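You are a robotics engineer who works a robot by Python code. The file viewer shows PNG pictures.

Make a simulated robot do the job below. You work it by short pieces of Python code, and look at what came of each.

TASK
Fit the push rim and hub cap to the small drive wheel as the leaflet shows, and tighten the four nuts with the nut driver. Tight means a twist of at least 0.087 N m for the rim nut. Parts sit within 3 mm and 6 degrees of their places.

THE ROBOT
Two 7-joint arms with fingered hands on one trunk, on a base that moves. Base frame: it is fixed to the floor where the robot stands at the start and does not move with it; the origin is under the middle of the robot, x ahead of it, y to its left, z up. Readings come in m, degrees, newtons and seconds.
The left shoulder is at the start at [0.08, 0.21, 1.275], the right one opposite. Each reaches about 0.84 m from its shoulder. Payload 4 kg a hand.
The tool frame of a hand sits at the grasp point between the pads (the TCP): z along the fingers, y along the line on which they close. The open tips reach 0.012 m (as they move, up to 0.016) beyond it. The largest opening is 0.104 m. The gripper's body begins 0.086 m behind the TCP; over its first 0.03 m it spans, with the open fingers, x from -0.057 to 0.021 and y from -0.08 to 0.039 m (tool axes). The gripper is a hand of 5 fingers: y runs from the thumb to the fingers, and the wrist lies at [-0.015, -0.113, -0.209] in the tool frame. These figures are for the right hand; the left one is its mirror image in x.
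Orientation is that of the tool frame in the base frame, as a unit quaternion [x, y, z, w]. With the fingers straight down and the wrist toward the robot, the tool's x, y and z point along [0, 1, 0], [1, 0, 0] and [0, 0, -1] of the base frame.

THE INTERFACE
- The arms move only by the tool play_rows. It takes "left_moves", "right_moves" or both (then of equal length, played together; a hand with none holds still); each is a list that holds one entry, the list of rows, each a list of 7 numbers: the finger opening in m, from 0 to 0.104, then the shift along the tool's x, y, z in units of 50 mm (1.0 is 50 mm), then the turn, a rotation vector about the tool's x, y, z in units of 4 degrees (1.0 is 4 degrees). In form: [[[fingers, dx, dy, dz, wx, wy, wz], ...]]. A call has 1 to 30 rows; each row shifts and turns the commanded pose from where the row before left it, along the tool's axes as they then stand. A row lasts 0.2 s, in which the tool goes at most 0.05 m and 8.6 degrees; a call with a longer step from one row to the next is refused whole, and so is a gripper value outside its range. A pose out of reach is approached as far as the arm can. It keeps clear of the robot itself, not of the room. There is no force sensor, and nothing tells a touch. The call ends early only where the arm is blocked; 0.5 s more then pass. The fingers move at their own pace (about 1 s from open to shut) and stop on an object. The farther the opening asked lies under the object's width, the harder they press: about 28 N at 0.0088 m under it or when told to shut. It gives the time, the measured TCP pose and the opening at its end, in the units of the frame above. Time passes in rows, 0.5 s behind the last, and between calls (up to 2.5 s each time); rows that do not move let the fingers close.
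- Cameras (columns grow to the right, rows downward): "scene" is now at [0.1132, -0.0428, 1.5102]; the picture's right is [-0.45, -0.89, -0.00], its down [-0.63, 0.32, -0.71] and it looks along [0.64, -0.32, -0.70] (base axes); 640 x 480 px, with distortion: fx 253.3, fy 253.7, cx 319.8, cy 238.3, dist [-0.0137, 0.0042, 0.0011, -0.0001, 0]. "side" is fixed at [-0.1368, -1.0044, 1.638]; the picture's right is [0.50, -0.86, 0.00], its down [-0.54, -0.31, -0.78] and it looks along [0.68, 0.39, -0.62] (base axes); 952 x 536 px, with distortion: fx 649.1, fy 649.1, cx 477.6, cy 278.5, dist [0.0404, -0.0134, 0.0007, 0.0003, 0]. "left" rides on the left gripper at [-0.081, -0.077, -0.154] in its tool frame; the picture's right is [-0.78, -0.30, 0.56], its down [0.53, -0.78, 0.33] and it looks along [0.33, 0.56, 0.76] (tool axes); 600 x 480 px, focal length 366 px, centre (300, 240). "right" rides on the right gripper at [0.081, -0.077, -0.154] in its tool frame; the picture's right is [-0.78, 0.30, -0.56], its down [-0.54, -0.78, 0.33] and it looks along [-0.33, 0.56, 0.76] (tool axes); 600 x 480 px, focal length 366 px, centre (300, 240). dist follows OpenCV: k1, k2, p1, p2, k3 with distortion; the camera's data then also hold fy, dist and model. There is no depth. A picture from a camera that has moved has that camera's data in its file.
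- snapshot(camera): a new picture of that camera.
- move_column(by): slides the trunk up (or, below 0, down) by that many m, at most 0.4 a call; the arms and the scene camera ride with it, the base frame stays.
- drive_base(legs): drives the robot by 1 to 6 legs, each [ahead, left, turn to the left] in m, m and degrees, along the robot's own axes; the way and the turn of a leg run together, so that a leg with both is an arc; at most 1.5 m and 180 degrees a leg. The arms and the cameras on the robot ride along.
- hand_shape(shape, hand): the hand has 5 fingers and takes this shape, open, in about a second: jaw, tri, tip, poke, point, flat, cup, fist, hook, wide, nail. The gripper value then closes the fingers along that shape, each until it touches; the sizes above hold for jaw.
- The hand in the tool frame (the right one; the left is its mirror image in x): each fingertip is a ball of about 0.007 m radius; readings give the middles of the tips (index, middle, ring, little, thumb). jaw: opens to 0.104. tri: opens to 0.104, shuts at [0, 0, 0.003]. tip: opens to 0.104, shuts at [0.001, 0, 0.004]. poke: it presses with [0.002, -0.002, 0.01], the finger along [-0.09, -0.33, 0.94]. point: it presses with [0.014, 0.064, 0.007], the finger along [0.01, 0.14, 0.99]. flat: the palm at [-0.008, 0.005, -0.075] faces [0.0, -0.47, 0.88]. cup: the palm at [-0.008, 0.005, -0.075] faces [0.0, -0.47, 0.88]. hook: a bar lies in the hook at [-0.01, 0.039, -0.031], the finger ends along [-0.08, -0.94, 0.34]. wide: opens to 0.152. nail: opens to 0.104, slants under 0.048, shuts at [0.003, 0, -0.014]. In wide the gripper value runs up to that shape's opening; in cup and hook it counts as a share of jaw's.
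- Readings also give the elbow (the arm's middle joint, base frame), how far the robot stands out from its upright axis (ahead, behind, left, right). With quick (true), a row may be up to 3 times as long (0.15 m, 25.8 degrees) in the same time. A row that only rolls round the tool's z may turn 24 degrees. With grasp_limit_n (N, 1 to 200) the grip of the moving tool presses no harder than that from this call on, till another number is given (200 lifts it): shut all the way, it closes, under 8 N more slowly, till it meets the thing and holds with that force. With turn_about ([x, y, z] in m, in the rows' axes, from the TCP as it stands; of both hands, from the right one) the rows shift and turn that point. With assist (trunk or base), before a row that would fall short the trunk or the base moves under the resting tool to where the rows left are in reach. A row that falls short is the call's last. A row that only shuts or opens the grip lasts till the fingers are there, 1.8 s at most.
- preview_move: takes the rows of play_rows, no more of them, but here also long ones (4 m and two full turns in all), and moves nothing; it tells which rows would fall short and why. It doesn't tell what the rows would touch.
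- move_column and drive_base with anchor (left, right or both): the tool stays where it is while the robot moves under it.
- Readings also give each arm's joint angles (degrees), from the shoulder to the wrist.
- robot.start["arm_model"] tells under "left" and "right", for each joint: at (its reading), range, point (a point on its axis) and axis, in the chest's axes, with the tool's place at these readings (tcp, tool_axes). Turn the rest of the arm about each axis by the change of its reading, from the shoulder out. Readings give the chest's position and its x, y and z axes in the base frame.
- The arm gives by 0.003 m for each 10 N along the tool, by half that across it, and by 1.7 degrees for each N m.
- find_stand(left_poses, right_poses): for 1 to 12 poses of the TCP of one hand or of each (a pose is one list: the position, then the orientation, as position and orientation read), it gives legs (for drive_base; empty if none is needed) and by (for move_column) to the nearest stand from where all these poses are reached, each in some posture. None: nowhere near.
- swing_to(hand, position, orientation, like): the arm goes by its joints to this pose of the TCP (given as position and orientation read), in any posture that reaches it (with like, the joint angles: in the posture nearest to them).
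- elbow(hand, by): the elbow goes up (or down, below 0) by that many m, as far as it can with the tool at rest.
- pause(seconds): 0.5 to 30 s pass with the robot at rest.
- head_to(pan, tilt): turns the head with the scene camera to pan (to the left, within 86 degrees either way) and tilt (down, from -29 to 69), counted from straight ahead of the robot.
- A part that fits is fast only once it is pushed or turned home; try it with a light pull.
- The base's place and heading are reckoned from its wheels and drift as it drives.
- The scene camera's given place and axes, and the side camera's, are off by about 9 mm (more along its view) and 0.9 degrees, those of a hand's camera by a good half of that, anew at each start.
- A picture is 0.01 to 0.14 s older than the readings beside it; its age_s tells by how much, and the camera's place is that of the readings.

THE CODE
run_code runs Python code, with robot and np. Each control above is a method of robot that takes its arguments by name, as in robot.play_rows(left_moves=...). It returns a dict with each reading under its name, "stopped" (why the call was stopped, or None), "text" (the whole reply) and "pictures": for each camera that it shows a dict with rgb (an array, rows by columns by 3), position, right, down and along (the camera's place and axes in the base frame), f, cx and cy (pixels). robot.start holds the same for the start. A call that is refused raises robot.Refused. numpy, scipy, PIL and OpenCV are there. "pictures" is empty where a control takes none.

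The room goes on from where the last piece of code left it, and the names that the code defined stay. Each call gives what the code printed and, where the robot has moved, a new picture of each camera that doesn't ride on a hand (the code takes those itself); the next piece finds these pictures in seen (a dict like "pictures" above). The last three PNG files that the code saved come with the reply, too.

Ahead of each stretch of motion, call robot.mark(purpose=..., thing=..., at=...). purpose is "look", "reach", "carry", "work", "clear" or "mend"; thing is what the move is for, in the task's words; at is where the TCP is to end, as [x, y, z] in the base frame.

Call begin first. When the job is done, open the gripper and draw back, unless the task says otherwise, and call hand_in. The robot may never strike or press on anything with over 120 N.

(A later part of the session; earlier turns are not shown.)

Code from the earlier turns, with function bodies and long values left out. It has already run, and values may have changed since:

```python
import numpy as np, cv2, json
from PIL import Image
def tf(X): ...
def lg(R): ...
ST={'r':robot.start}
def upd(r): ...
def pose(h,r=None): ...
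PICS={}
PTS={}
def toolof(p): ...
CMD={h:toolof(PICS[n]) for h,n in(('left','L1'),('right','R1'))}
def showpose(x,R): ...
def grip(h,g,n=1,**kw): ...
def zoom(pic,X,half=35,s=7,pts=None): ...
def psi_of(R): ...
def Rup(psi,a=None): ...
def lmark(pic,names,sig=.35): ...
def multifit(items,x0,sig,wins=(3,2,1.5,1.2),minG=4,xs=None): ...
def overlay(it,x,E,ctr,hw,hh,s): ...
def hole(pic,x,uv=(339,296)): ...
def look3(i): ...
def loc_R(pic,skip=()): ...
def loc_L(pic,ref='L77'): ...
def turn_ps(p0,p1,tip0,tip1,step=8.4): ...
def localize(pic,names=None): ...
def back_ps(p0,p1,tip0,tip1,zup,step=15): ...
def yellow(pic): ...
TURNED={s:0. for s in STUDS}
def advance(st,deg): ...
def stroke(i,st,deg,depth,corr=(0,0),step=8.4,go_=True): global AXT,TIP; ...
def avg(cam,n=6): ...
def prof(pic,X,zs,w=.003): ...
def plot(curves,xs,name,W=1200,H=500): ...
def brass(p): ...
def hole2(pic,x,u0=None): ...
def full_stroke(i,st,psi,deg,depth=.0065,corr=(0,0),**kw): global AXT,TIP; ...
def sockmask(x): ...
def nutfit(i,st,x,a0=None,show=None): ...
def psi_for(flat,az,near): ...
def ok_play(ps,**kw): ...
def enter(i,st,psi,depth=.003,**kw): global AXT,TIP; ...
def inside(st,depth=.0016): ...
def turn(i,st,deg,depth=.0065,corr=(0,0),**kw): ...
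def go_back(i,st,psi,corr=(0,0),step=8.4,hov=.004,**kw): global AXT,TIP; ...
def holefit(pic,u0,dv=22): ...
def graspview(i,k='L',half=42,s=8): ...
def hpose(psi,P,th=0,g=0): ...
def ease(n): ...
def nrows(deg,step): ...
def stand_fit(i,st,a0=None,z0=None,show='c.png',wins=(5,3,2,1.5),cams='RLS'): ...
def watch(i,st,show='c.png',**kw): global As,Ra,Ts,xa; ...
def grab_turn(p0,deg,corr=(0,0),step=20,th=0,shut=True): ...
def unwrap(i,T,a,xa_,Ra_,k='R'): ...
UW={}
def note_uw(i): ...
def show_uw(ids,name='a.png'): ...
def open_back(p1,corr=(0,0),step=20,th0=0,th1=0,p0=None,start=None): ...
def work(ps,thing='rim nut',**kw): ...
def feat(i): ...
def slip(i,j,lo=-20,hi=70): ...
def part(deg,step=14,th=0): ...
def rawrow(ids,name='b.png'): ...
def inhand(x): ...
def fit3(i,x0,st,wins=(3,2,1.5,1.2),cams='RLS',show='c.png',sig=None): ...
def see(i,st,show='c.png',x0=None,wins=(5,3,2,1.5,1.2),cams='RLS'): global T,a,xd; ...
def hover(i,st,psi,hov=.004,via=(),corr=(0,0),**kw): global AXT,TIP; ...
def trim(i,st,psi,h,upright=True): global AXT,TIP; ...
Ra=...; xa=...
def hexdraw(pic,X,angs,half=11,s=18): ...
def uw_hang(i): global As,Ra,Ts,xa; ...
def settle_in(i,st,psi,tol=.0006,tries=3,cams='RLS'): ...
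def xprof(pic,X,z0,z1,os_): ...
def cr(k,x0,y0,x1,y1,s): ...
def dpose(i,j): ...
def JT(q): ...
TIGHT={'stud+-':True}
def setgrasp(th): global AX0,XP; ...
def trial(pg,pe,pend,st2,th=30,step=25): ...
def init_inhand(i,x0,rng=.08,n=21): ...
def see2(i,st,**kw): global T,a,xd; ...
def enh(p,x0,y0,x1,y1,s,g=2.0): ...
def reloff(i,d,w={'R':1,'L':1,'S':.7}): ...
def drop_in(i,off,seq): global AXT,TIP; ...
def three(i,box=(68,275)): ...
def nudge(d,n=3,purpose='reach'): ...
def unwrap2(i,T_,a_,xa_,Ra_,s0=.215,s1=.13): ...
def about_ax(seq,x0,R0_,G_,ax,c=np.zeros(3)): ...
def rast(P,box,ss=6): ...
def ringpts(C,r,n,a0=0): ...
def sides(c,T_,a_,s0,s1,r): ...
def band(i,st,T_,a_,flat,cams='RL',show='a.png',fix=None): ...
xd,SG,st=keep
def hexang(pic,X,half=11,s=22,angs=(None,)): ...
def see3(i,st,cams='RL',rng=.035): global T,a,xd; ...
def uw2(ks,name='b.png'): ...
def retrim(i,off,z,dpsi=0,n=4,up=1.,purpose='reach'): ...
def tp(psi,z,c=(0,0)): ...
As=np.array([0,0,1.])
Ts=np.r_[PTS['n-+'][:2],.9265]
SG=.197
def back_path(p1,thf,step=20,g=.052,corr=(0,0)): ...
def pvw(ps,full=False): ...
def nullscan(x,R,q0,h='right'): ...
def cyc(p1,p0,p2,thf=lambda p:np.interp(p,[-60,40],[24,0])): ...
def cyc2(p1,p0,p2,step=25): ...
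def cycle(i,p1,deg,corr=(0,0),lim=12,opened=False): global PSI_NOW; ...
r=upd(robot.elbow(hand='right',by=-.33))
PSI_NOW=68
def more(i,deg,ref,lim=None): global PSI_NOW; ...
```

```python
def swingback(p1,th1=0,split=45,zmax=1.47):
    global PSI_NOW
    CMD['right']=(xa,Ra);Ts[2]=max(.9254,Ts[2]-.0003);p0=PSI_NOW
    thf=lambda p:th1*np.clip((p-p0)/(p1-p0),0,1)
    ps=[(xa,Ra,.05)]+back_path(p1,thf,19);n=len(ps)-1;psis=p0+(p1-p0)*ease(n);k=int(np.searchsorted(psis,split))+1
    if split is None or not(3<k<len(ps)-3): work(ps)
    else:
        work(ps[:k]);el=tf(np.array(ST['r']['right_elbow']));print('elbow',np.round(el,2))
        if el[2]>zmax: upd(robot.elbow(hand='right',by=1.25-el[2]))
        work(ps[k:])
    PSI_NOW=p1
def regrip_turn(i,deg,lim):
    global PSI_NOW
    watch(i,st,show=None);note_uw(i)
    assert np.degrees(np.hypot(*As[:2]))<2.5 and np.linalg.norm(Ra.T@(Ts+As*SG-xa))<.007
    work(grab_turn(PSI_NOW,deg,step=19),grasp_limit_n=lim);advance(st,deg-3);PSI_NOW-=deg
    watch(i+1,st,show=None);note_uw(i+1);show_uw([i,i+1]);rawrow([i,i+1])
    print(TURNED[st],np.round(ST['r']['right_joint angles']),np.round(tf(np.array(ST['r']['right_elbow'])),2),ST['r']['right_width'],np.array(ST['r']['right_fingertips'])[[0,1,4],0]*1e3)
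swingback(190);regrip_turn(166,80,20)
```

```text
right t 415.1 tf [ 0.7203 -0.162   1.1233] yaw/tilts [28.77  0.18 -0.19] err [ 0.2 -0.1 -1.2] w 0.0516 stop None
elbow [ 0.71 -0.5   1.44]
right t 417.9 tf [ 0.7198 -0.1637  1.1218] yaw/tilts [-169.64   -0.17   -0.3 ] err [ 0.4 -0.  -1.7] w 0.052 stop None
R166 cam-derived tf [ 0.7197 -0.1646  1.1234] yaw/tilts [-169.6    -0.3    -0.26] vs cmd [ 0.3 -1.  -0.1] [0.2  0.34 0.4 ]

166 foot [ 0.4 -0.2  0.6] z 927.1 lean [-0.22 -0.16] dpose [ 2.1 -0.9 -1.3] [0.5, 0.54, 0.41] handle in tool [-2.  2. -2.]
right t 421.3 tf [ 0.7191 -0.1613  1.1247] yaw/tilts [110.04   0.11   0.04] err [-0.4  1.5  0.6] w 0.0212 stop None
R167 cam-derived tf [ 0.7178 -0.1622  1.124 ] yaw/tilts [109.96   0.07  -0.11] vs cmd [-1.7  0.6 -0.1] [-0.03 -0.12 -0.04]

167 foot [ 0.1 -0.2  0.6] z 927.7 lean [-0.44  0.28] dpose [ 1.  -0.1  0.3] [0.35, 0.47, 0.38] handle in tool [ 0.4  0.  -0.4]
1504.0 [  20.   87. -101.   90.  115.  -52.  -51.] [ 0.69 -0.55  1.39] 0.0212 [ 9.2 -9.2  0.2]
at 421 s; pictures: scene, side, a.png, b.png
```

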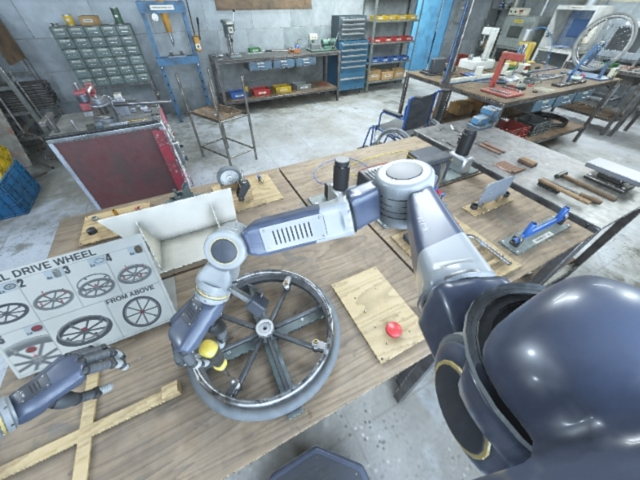

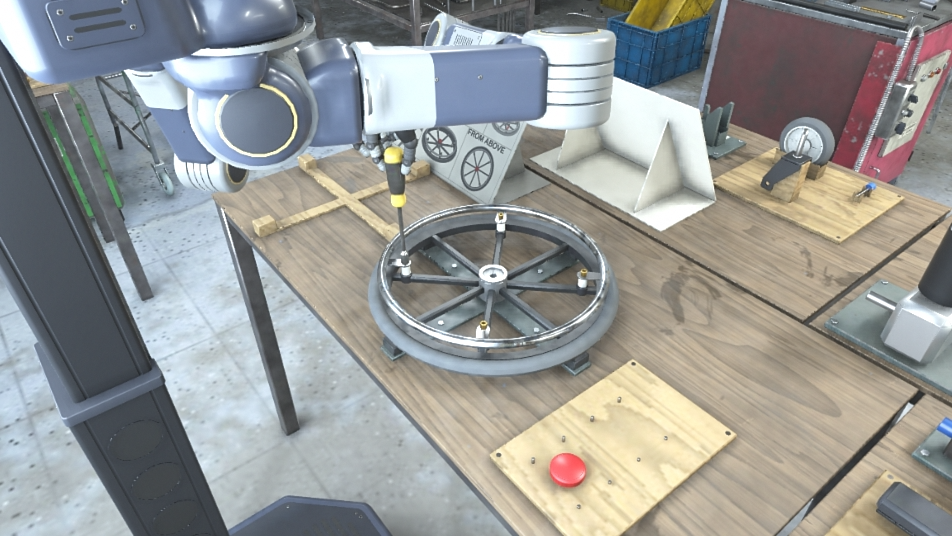

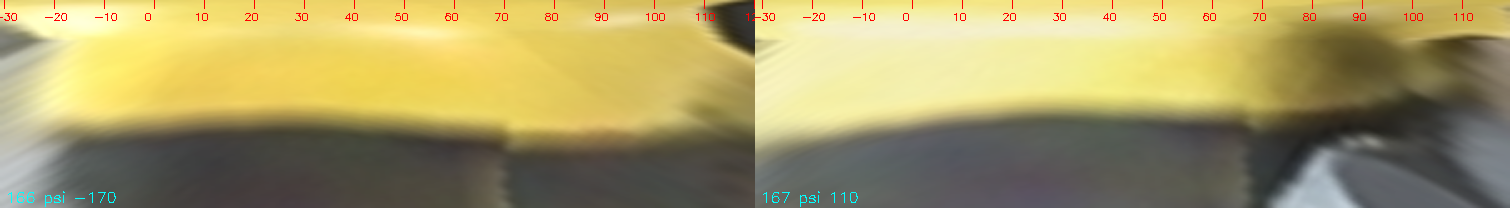

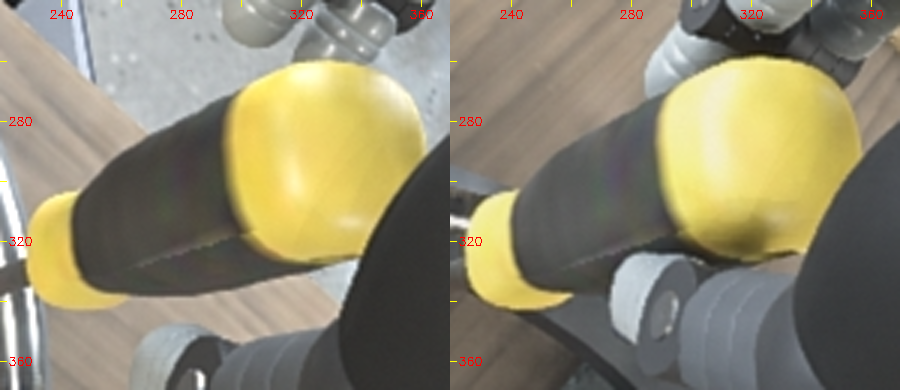

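```python
def until_seated(i,ref,pmin,deg=50):
    global PSI_NOW
    ids=[ref]
    while PSI_NOW-deg>=pmin:
        work(part(deg));advance(st,deg);PSI_NOW-=deg
        watch(i,st,show=None);note_uw(i);ids.append(i);i+=1
        tx=np.array(ST['r']['right_fingertips'])[[0,1,4],0]*1e3;print(TURNED[st],'psi',PSI_NOW,'tips',tx,ST['r']['right_width'],np.round(tf(np.array(ST['r']['right_elbow'])),2))
        if tx[2]<-1.8: break
    show_uw(ids);rawrow(ids);return i
nx=until_seated(168,167,-42);print(nx)
```

```text
right t 422.9 tf [ 0.7185 -0.1621  1.1242] yaw/tilts [59.93 -0.02 -0.23] err [-1.4  0.7 -0.1] w 0.0209 stop None
R168 cam-derived tf [ 0.7198 -0.1613  1.125 ] yaw/tilts [60.13  0.01 -0.23] vs cmd [-0.1  1.5  0.7] [-0.13 -0.19  0.16]

168 foot [ 0.2 -0.5 -0.7] z 927.0 lean [-0.45  0.14] dpose [ 1.5 -1.1  0.5] [0.54, 0.5, 0.36] handle in tool [ 2.2 -2.1  1.5]
1554.0 psi 60 tips [ 9.2 -9.2  0.2] 0.0209 [ 0.69 -0.54  1.45]
right t 424.4 tf [ 0.7173 -0.1624  1.1246] yaw/tilts [ 9.79 -0.26  0.01] err [-4.   1.4 -0.9] w 0.0205 stop None
R169 cam-derived tf [ 0.7179 -0.163   1.1238] yaw/tilts [ 9.77 -0.2   0.08] vs cmd [-3.4  0.7 -1.7] [ 0.11 -0.18 -0.36]

169 foot [ 0.3 -0.1  0.2] z 927.1 lean [-0.76 -0.11] dpose [ 0.  -1.4  0.7] [0.33, 0.53, 0.37] handle in tool [ 0.9 -0.3  0.4]
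1604.0 psi 10 tips [ 9.4 -9.2  0.2] 0.0205 [ 0.71 -0.47  1.41]
right t 426.0 tf [ 0.7197 -0.1631  1.1242] yaw/tilts [-40.07  -0.03  -0.16] err [-0.4  0.5 -0.3] w 0.0206 stop None
R170 cam-derived tf [ 0.7196 -0.1624  1.123 ] yaw/tilts [-39.99  -0.09  -0.28] vs cmd [-0.5  1.2 -1.5] [-0.27  0.11  0.24]
n++ [0.4 1.8] hub [0.1 1. ] 
R170 loc [ 1.1 -0.   0.8] [-0.01 -0.03  0.01] cost 1.3 2
170 foot [ 0.3 -0.2 -0.4] z 926.7 lean [0.39 0.66] dpose [-0.1  0.   0. ] [0.41, 0.49, 0.39] handle in tool [1.3 0.1 0.2]
1654.0 psi -40 tips [ 9.4 -9.2  0.5] 0.0206 [ 0.71 -0.38  1.41]
171
at 426 s; pictures: scene, side, a.png, b.png
```

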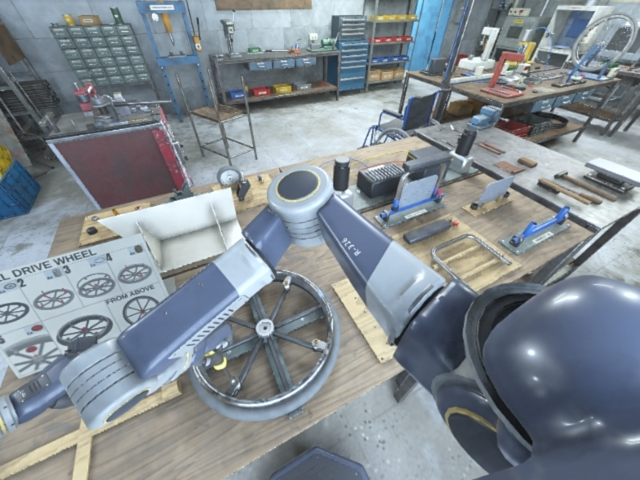

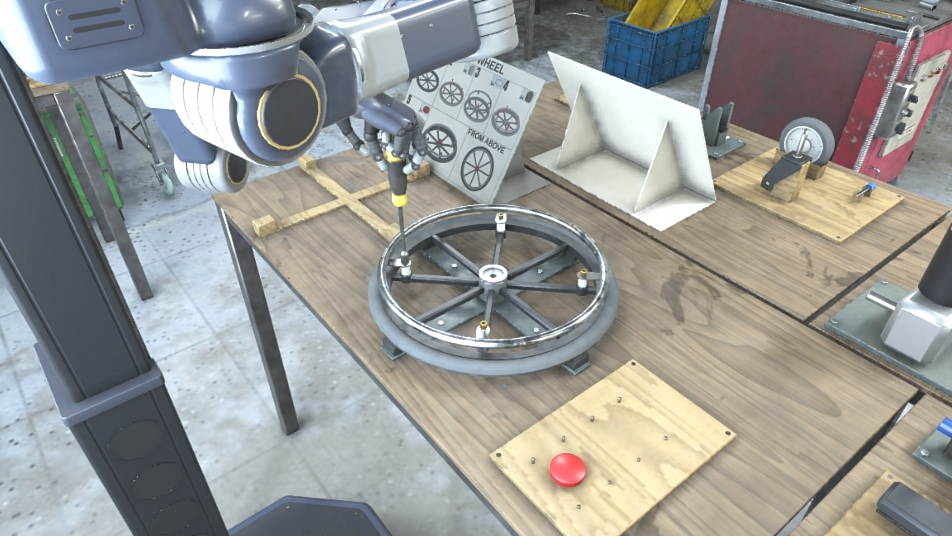

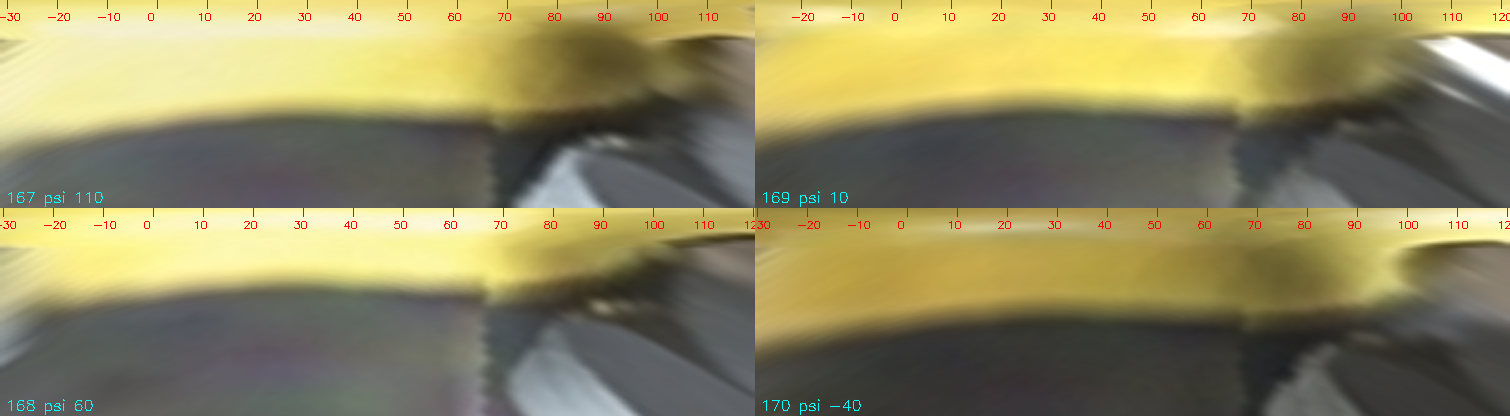

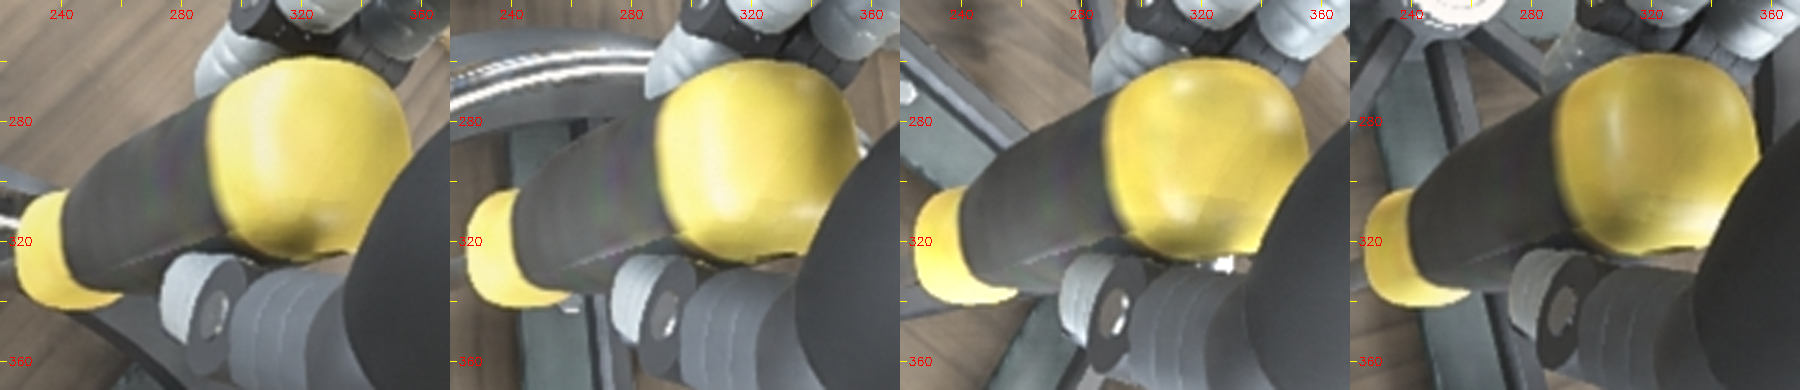

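```python
swingback(170);regrip_turn(171,50,20)
if ST['r']['right_fingertips'][4][0]>-.0018: nx=until_seated(173,172,-42);print(nx)
```

```text
right t 428.8 tf [ 0.7202 -0.163   1.1247] yaw/tilts [37.59 -0.11  0.03] err [-0.  -0.9  1.2] w 0.0515 stop None
elbow [ 0.7  -0.51  1.46]
right t 431.5 tf [ 0.72   -0.1631  1.1253] yaw/tilts [170.25  -0.37  -0.44] err [0.7 0.6 1.9] w 0.0515 stop None
R171 cam-derived tf [ 0.7188 -0.1642  1.1242] yaw/tilts [170.2   -0.34  -0.51] vs cmd [-0.5 -0.6  0.8] [0.56 0.25 0.2 ]

171 foot [ 0.1 -0.3  0.6] z 927.0 lean [-0.04 -0.06] dpose [ 0.7 -0.7 -1.4] [0.49, 0.56, 0.35] handle in tool [-1.3  0.  -1.2]
right t 433.9 tf [ 0.7193 -0.1614  1.125 ] yaw/tilts [120.14   0.42   0.45] err [0.2 1.7 1. ] w 0.0185 stop None
R172 cam-derived tf [ 0.7183 -0.1619  1.124 ] yaw/tilts [120.12   0.41   0.37] vs cmd [-0.8  1.2 -0. ] [-0.54  0.12  0.12]

172 foot [ 0.2 -0.4 -0.7] z 926.3 lean [0.43 0.1 ] dpose [0.7 0.7 0.1] [0.7, 0.48, 0.37] handle in tool [-1.3 -2.9  0.8]
1701.0 [  17.   86. -100.   85.  119.  -60.  -63.] [ 0.7  -0.53  1.39] 0.0185 [ 9.9 -7.5 -1.1]
right t 435.4 tf [ 0.7199 -0.1616  1.1243] yaw/tilts [70.26 -0.    0.34] err [ 0.3 -0.5  0.2] w 0.0179 stop None
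R173 cam-derived tf [ 0.7202 -0.1635  1.1261] yaw/tilts [70.27 -0.19  0.22] vs cmd [ 0.6 -2.3  2. ] [0.25 0.14 0.14]

173 foot [ 0.2 -0.2  0. ] z 926.3 lean [ 0.23 -0.42] dpose [-1.2 -0.5 -0.7] [0.55, 0.48, 0.3] handle in tool [-2.  -0.2  2.1]
1751.0 psi 70 tips [ 9.8 -7.5 -1.1] 0.0179 [ 0.68 -0.53  1.49]
right t 437.1 tf [ 0.7198 -0.1585  1.1248] yaw/tilts [20.34 -0.35 -0.22] err [ 0.   3.3 -0.6] w 0.0181 stop None
R174 cam-derived tf [ 0.7201 -0.1589  1.1248] yaw/tilts [20.42 -0.34 -0.19] vs cmd [ 0.4  2.9 -0.6] [-0.06 -0.39  0.15]

174 foot [ 0.1 -0.6 -0.6] z 925.7 lean [0.05 0.6 ] dpose [ 1.5 -0.3  0.6] [0.65, 0.47, 0.41] handle in tool [-1.7 -2.4  2.7]
1801.0 psi 20 tips [ 9.8 -7.6 -1.1] 0.0181 [ 0.71 -0.48  1.43]
right t 438.6 tf [ 0.7209 -0.1618  1.1253] yaw/tilts [-29.15   0.01   0.16] err [-0.8  1.2 -0.1] w 0.0191 stop None
R175 cam-derived tf [ 0.7212 -0.1626  1.1251] yaw/tilts [-29.07  -0.13   0.16] vs cmd [-0.4  0.3 -0.3] [ 0.08 -0.19  0.51]
n++ [ 0.8 -0. ] bolt4 [ 1.9 -0.4] 
R175 loc [ 0.2  0.7 -0.4] [ 0.03 -0.01 -0.01] cost 2.2 2
175 foot [ 0.2 -0.4  1.2] z 926.9 lean [-0.54 -0.24] dpose [-0.5 -0.4  0. ] [0.42, 0.51, 0.39] handle in tool [-3.1 -1.2  0.7]
1851.0 psi -30 tips [ 7.9 -9.5 -3.6] 0.0191 [ 0.72 -0.4   1.41]
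176
at 439 s; pictures: scene, side, a.png, b.png
```

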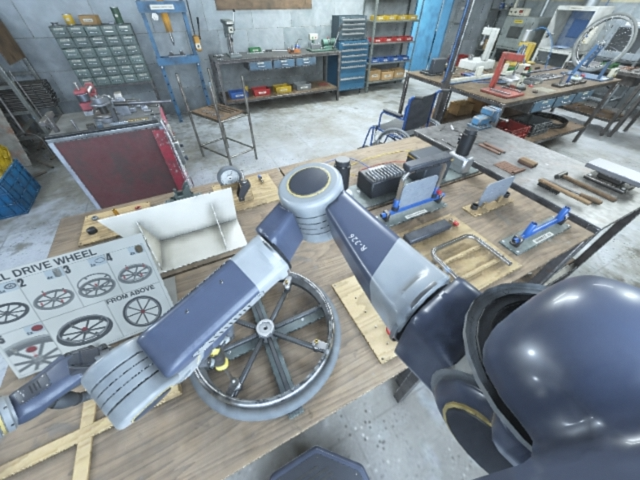

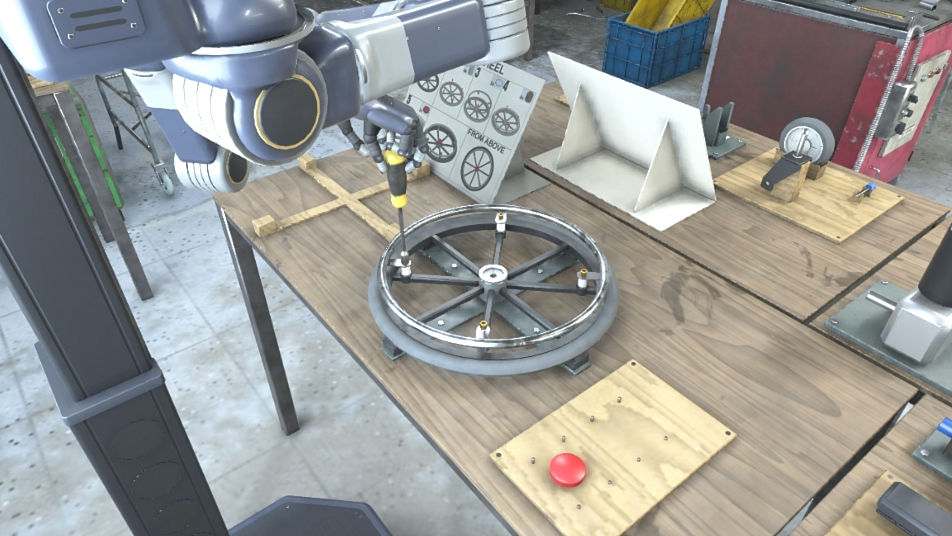

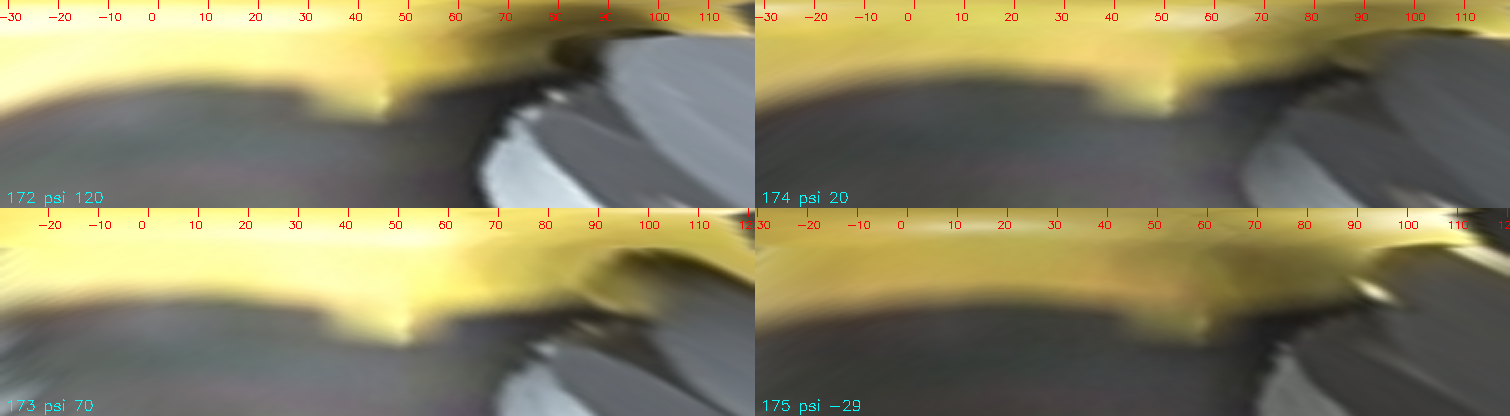

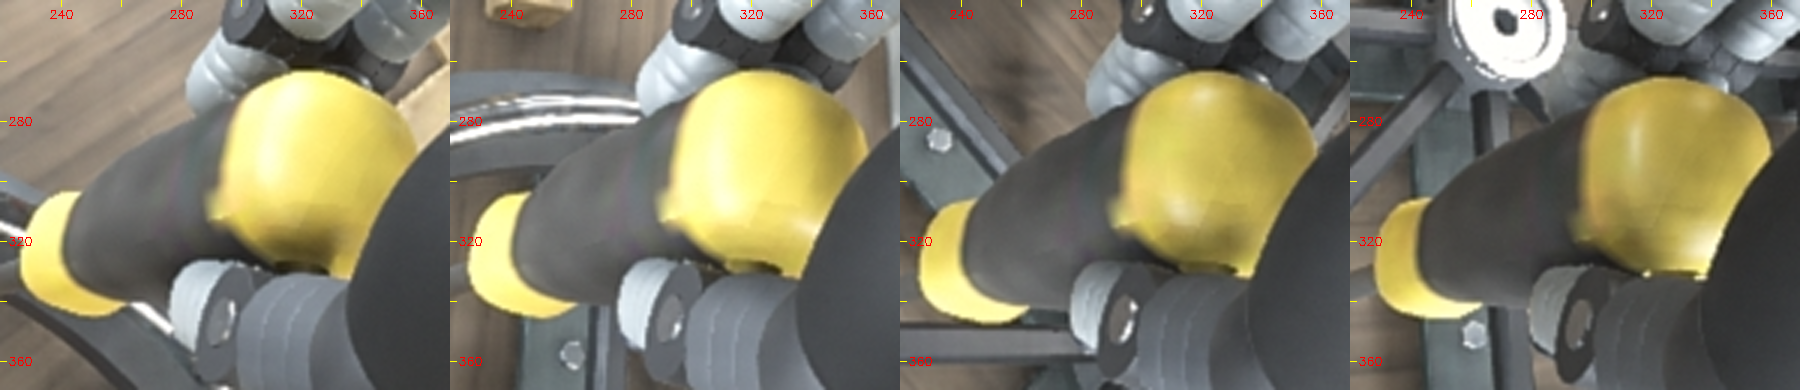

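```python
work(part(25,9));PSI_NOW-=25
watch(176,st,show=None);note_uw(176);show_uw([174,175,176]);rawrow([174,175,176]);print(np.array(ST['r']['right_fingertips'])[[0,1,4],0]*1e3,ST['r']['right_width'],ST['r']['right_joint angles'])
```

```text
right t 439.8 tf [ 0.7234 -0.161   1.1255] yaw/tilts [-53.87  -0.05   0.1 ] err [1.5 1.9 0.9] w 0.0171 stop None
R176 cam-derived tf [ 0.7228 -0.1617  1.1243] yaw/tilts [-53.88  -0.09   0.02] vs cmd [ 1.   1.1 -0.3] [-0.06 -0.07  0.2 ]
n+- [0.7 0.5] n++ [0.5 1.5] hub [0.1 0.6] 
R176 loc [ 0.9 -0.3  0.2] [ 0.01 -0.02 -0.  ] cost 2.0 3
176 foot [ 0.1 -0.3  0.4] z 927.2 lean [-0.52 -0.59] dpose [-0.3 -0.1  0.1] [0.58, 0.52, 0.4] handle in tool [-6.5 -0.2  0.3]
[  9.5 -10.8 -13. ] 0.0171 [-18.1, 95.9, -111.1, 84.3, 82.2, -103.1, 154.8]
at 440 s; pictures: scene, side, a.png, b.png
```

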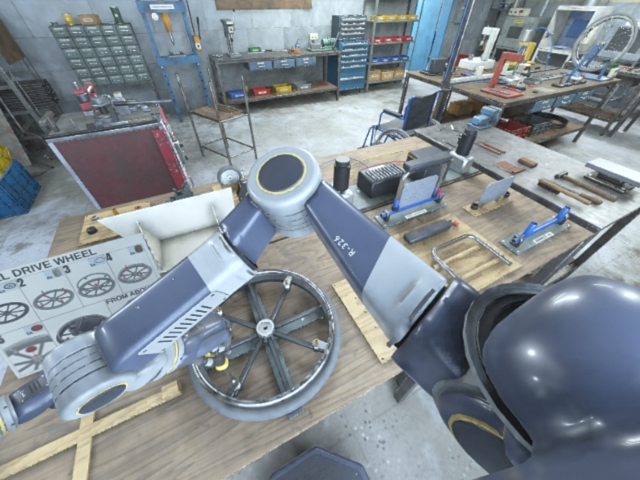

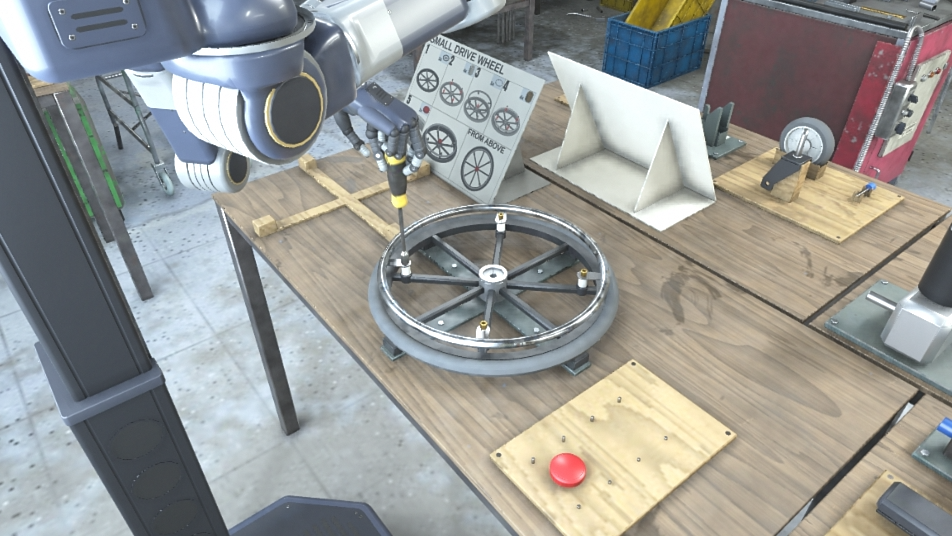

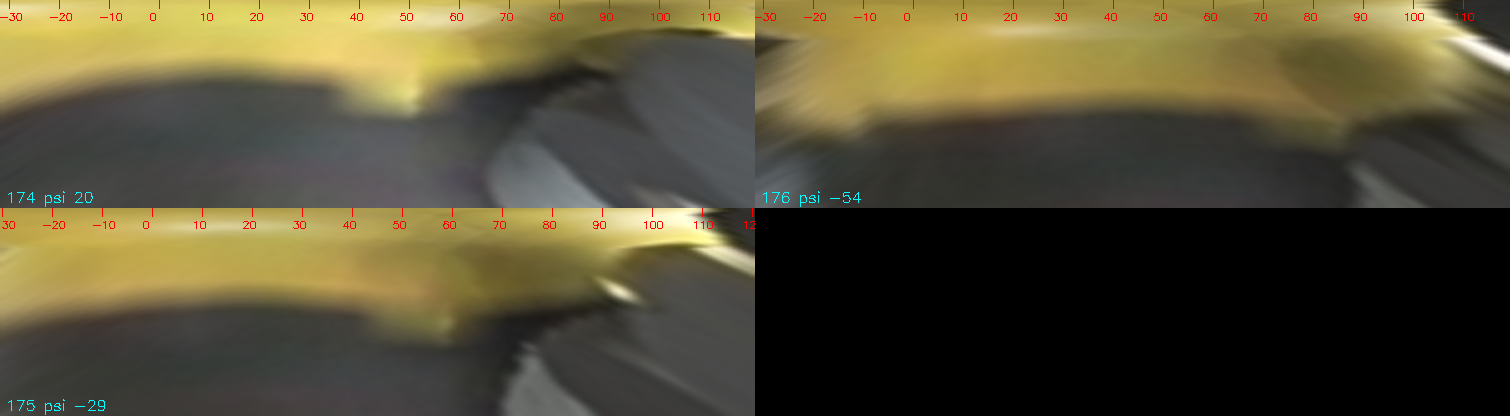

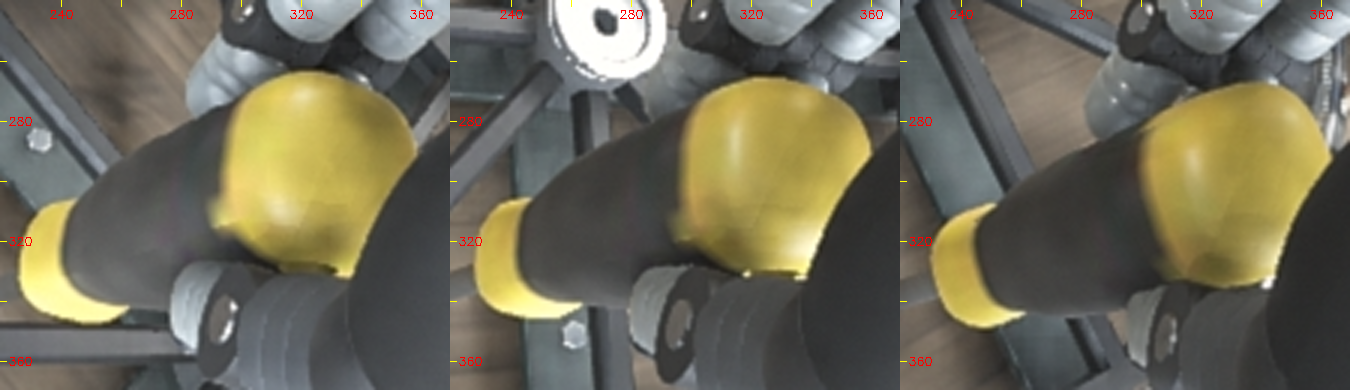

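```python
r0=dict(ST['r'])
robot.mark(purpose='work',thing='rim nut',at=CMD['right'][0].tolist())
grip('right',.055)
watch(177,st,show=None);note_uw(177);show_uw([176,177])
def dpose(i,j):
    xi,Ri=toolof(PICS[f'R{i}']);xj,Rj=toolof(PICS[f'R{j}']);print('meta',np.round(tf(xj-xi)*1e3,2),np.round(np.degrees(tf(lg(Rj@Ri.T))),3))
    xi,Ri=pose('right',PICS[f'R{i}']['read']);xj,Rj=pose('right',PICS[f'R{j}']['read']);print('read',np.round(tf(xj-xi)*1e3,2),np.round(np.degrees(tf(lg(Rj@Ri.T))),3))
    print('joints',np.round(np.array(PICS[f'R{j}']['read']['right_joint angles'])-PICS[f'R{i}']['read']['right_joint angles'],1))
    J=JT(PICS[f'R{i}']['read']['right_joint angles'])[2];print('twist',np.round(J[5],2),'push',np.round(J[2]*10,2))
dpose(176,177)
```

```text
right t 441.5 tf [ 0.7214 -0.1636  1.1252] yaw/tilts [-54.91  -0.14  -0.46] err [-0.4 -0.8  0.6] w 0.0553 stop None
R177 cam-derived tf [ 0.7207 -0.1633  1.1252] yaw/tilts [-54.96  -0.11  -0.44] vs cmd [-1.2 -0.5  0.6] [-0.34  0.3  -0.87]
n+- [0.6 0.7] n++ [0.4 1.6] hub [0.1 1. ] 
R177 loc [ 1.  -0.6  0.2] [ 0.   -0.02  0.01] cost 1.7 3
177 foot [ 0.3  0.2 -0.4] z 926.9 lean [-0.06 -0.44] dpose [0.2 0.3 0.1] [0.53, 0.54, 0.37] handle in tool [-2.5 -0.2  1.5]
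meta [-2.15 -1.62  0.85] [-0.395  0.239 -1.078]
read [-1.99 -2.67 -0.3 ] [-0.519  0.241 -1.038]
joints [-0.4 -0.3  0.1 -1.   0.7 -0.8  0. ]
twist [-1.    0.    0.1   0.93 -0.35  0.26 -0.8 ] push [ 0.01  3.7   1.57 -0.43 -0.61 -0.97  0.09]
at 442 s; pictures: scene, side, a.png
```

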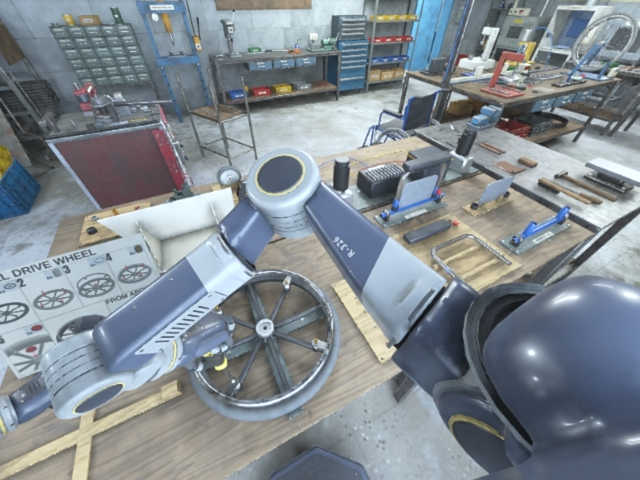

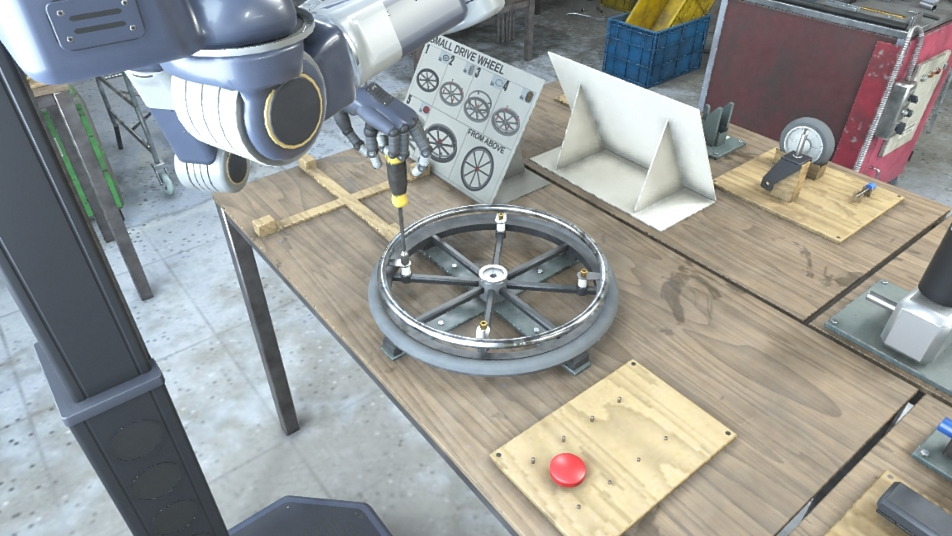

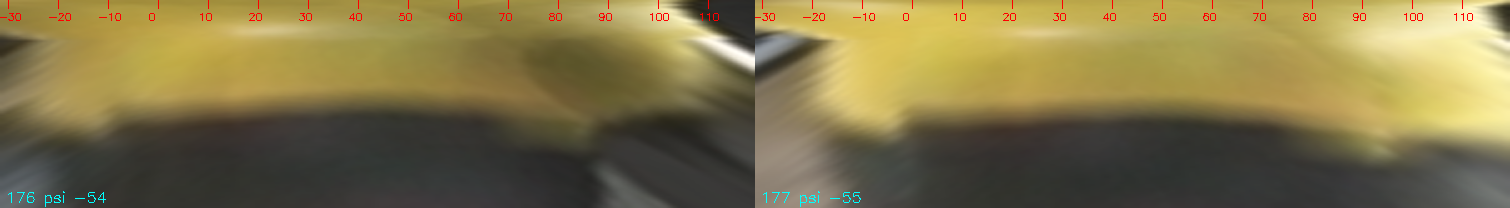

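```python
TIGHT['stud-+']=True;SG=.195;PSI_NOW=-55
CMD['right']=(xa,Ra)
ps=back_path(97,lambda p:30*np.clip((p+55)/152,0,1),18);print(len(ps),pvw(ps))
robot.mark(purpose='reach',thing='nut driver',at=ps[-1][0].tolist())
ok_play(ps[:5],quick=True);el=tf(np.array(ST['r']['right_elbow']));print(el,ST['r']['right_joint angles'])
if el[2]>1.42: upd(robot.elbow(hand='right',by=1.25-el[2]));print(tf(np.array(ST['r']['right_elbow'])))
ok_play(ps[5:],quick=True);PSI_NOW=97
watch(178,st);print(tf(np.array(ST['r']['right_elbow'])),ST['r']['right_joint angles'])
im,az=unwrap2(178,Ts,As,xa,Ra,.215,.16);UW[178]=(im*1.5,az,psi_of(Ra));show_uw([178])
```

```text
11 every row is in reach
right t 443.1 tf [ 0.7199 -0.1628  1.1207] yaw/tilts [ 12.46   4.72 -12.75] err [-0.8 -0.9 -1.6] w 0.0518 stop None
[ 0.7064 -0.3891  1.4858] [-11.3, 103.6, -118.4, 104.2, 61.8, -80.2, 105.2]
[ 0.6712 -0.4347  1.2464]
right t 446.4 tf [ 0.7171 -0.1635  1.1219] yaw/tilts [ 94.47  10.19 -28.5 ] err [-1.4 -1.1  0.2] w 0.0518 stop None
R178 cam-derived tf [ 0.7174 -0.1647  1.1216] yaw/tilts [ 94.42  10.12 -28.52] vs cmd [-1.  -2.3 -0.2] [-0.03 -0.12 -0.  ]
n++ [-1.  -1.3] bolt1 [-3.6 -0.7] 
R178 loc [ 1.  -0.7  0.8] [-0.01 -0.03 -0.02] cost 5.8 2
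178 foot [ 0.2 -0.  -0.3] z 926.6 lean [ 0.02 -0.04] dpose [ 0.2 -0.2 -0.2] [0.52, 0.49, 0.35] handle in tool [-0.9  1.8  1.2]
[ 0.6649 -0.5849  1.3377] [28.3, 77.0, -105.2, 117.4, 41.7, -44.3, -1.2]
at 446 s; pictures: scene, side, c.png, a.png
```

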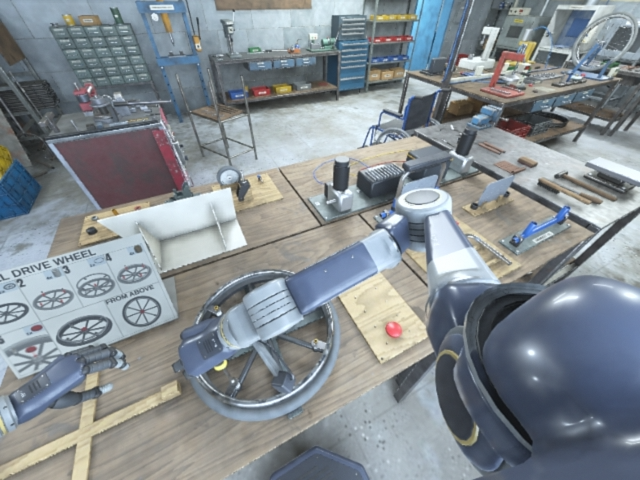

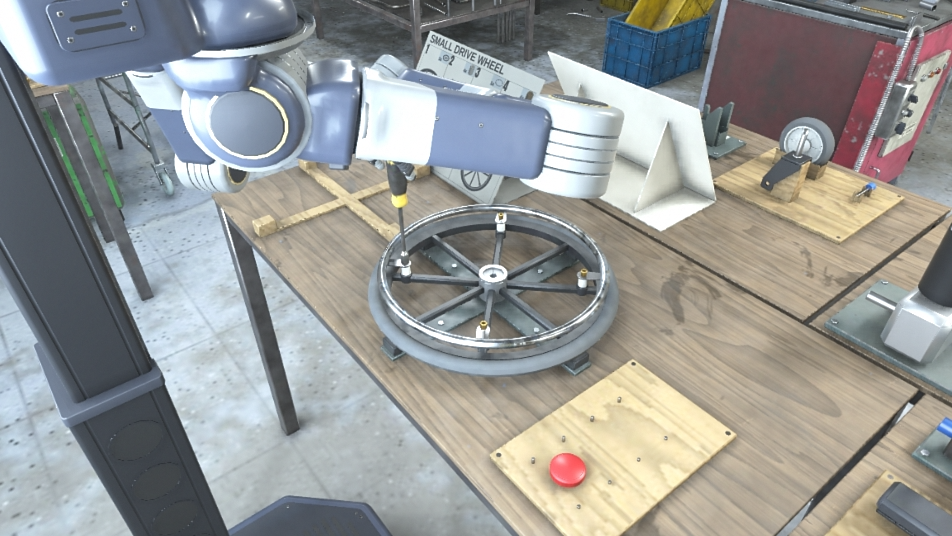

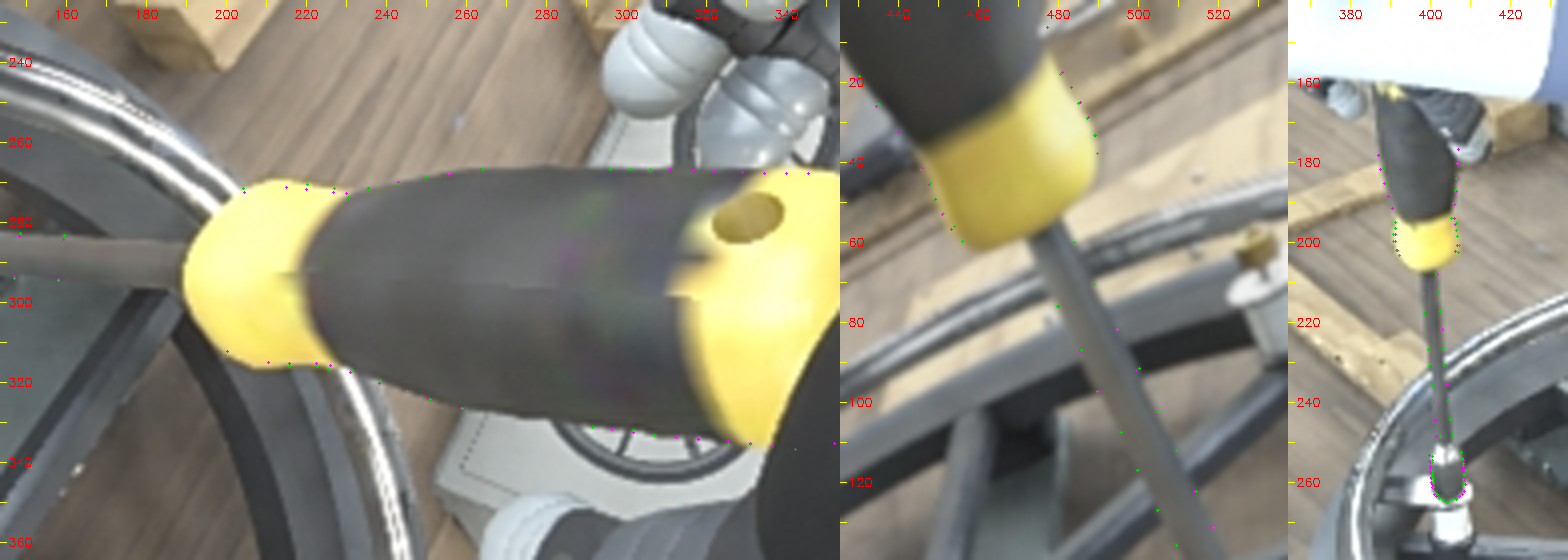

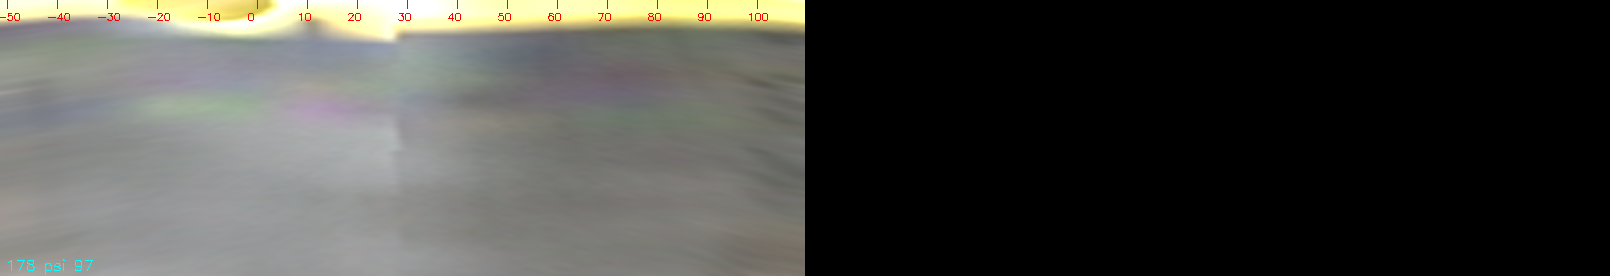

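```python
CMD['right']=(xa,Ra);Pg=Ts+As*SG
ps=[hpose(90,Pg,30,.046),hpose(83,Pg,30,.04),hpose(83,Pg,30,0)]
ps2=[hpose(83,Pg+[0,0,z],30,0) for z in(.005,.015,.03,.042)]
robot.mark(purpose='carry',thing='nut driver',at=ps2[-1][0].tolist())
ok_play(ps+ps2,grasp_limit_n=24);PSI_NOW=83
setgrasp(30);xd=np.array([-.001,-.0006,0,-.02,0.])
see3(179,st,'RL',.06);uw2([179])
PTS['n-+'][2]=.9340
Image.fromarray(np.hstack([hexang('R179',PTS['n-+']+[0,0,.001]),hexang('R179',PTS['n++']+[0,0,.001]),cv2.resize(zoom('L179',PTS['n-+'],15,15),(450,450))])).save('a.png')
```

```text
right t 448.9 tf [ 0.717  -0.1595  1.161 ] yaw/tilts [ 80.36   9.96 -28.12] err [-1.6  2.9 -2.5] w 0.0243 stop None
R179 cam-derived tf [ 0.7166 -0.1613  1.1604] yaw/tilts [ 80.3    9.98 -28.18] vs cmd [-2.   1.2 -3.1] [ 0.14  0.2  -0.19]
n++ [-1.6 -1.1] hub [-1.7 -1.2] bolt1 [-3.3  1.4] 
R179 loc [ 0.8 -0.7  1.3] [-0.01 -0.04 -0.02] cost 7.1 3
init 83.4 [-1.8  0. ]
179 grasp [-2.2  0.4 -0.1] tilt [-1.   -0.17] dpose [ 0.4  0.  -0. ] tip-nut [ 3.24  0.76 33.77] lean [-0.78  0.24] [0.42, 0.45]
psi 82.8 [ 21.  74. -95. 121.  36. -66.  14.] 0.0243 [ 8.7 -9.3  1.2]
at 449 s; pictures: scene, side, c.png, b.png, a.png
```

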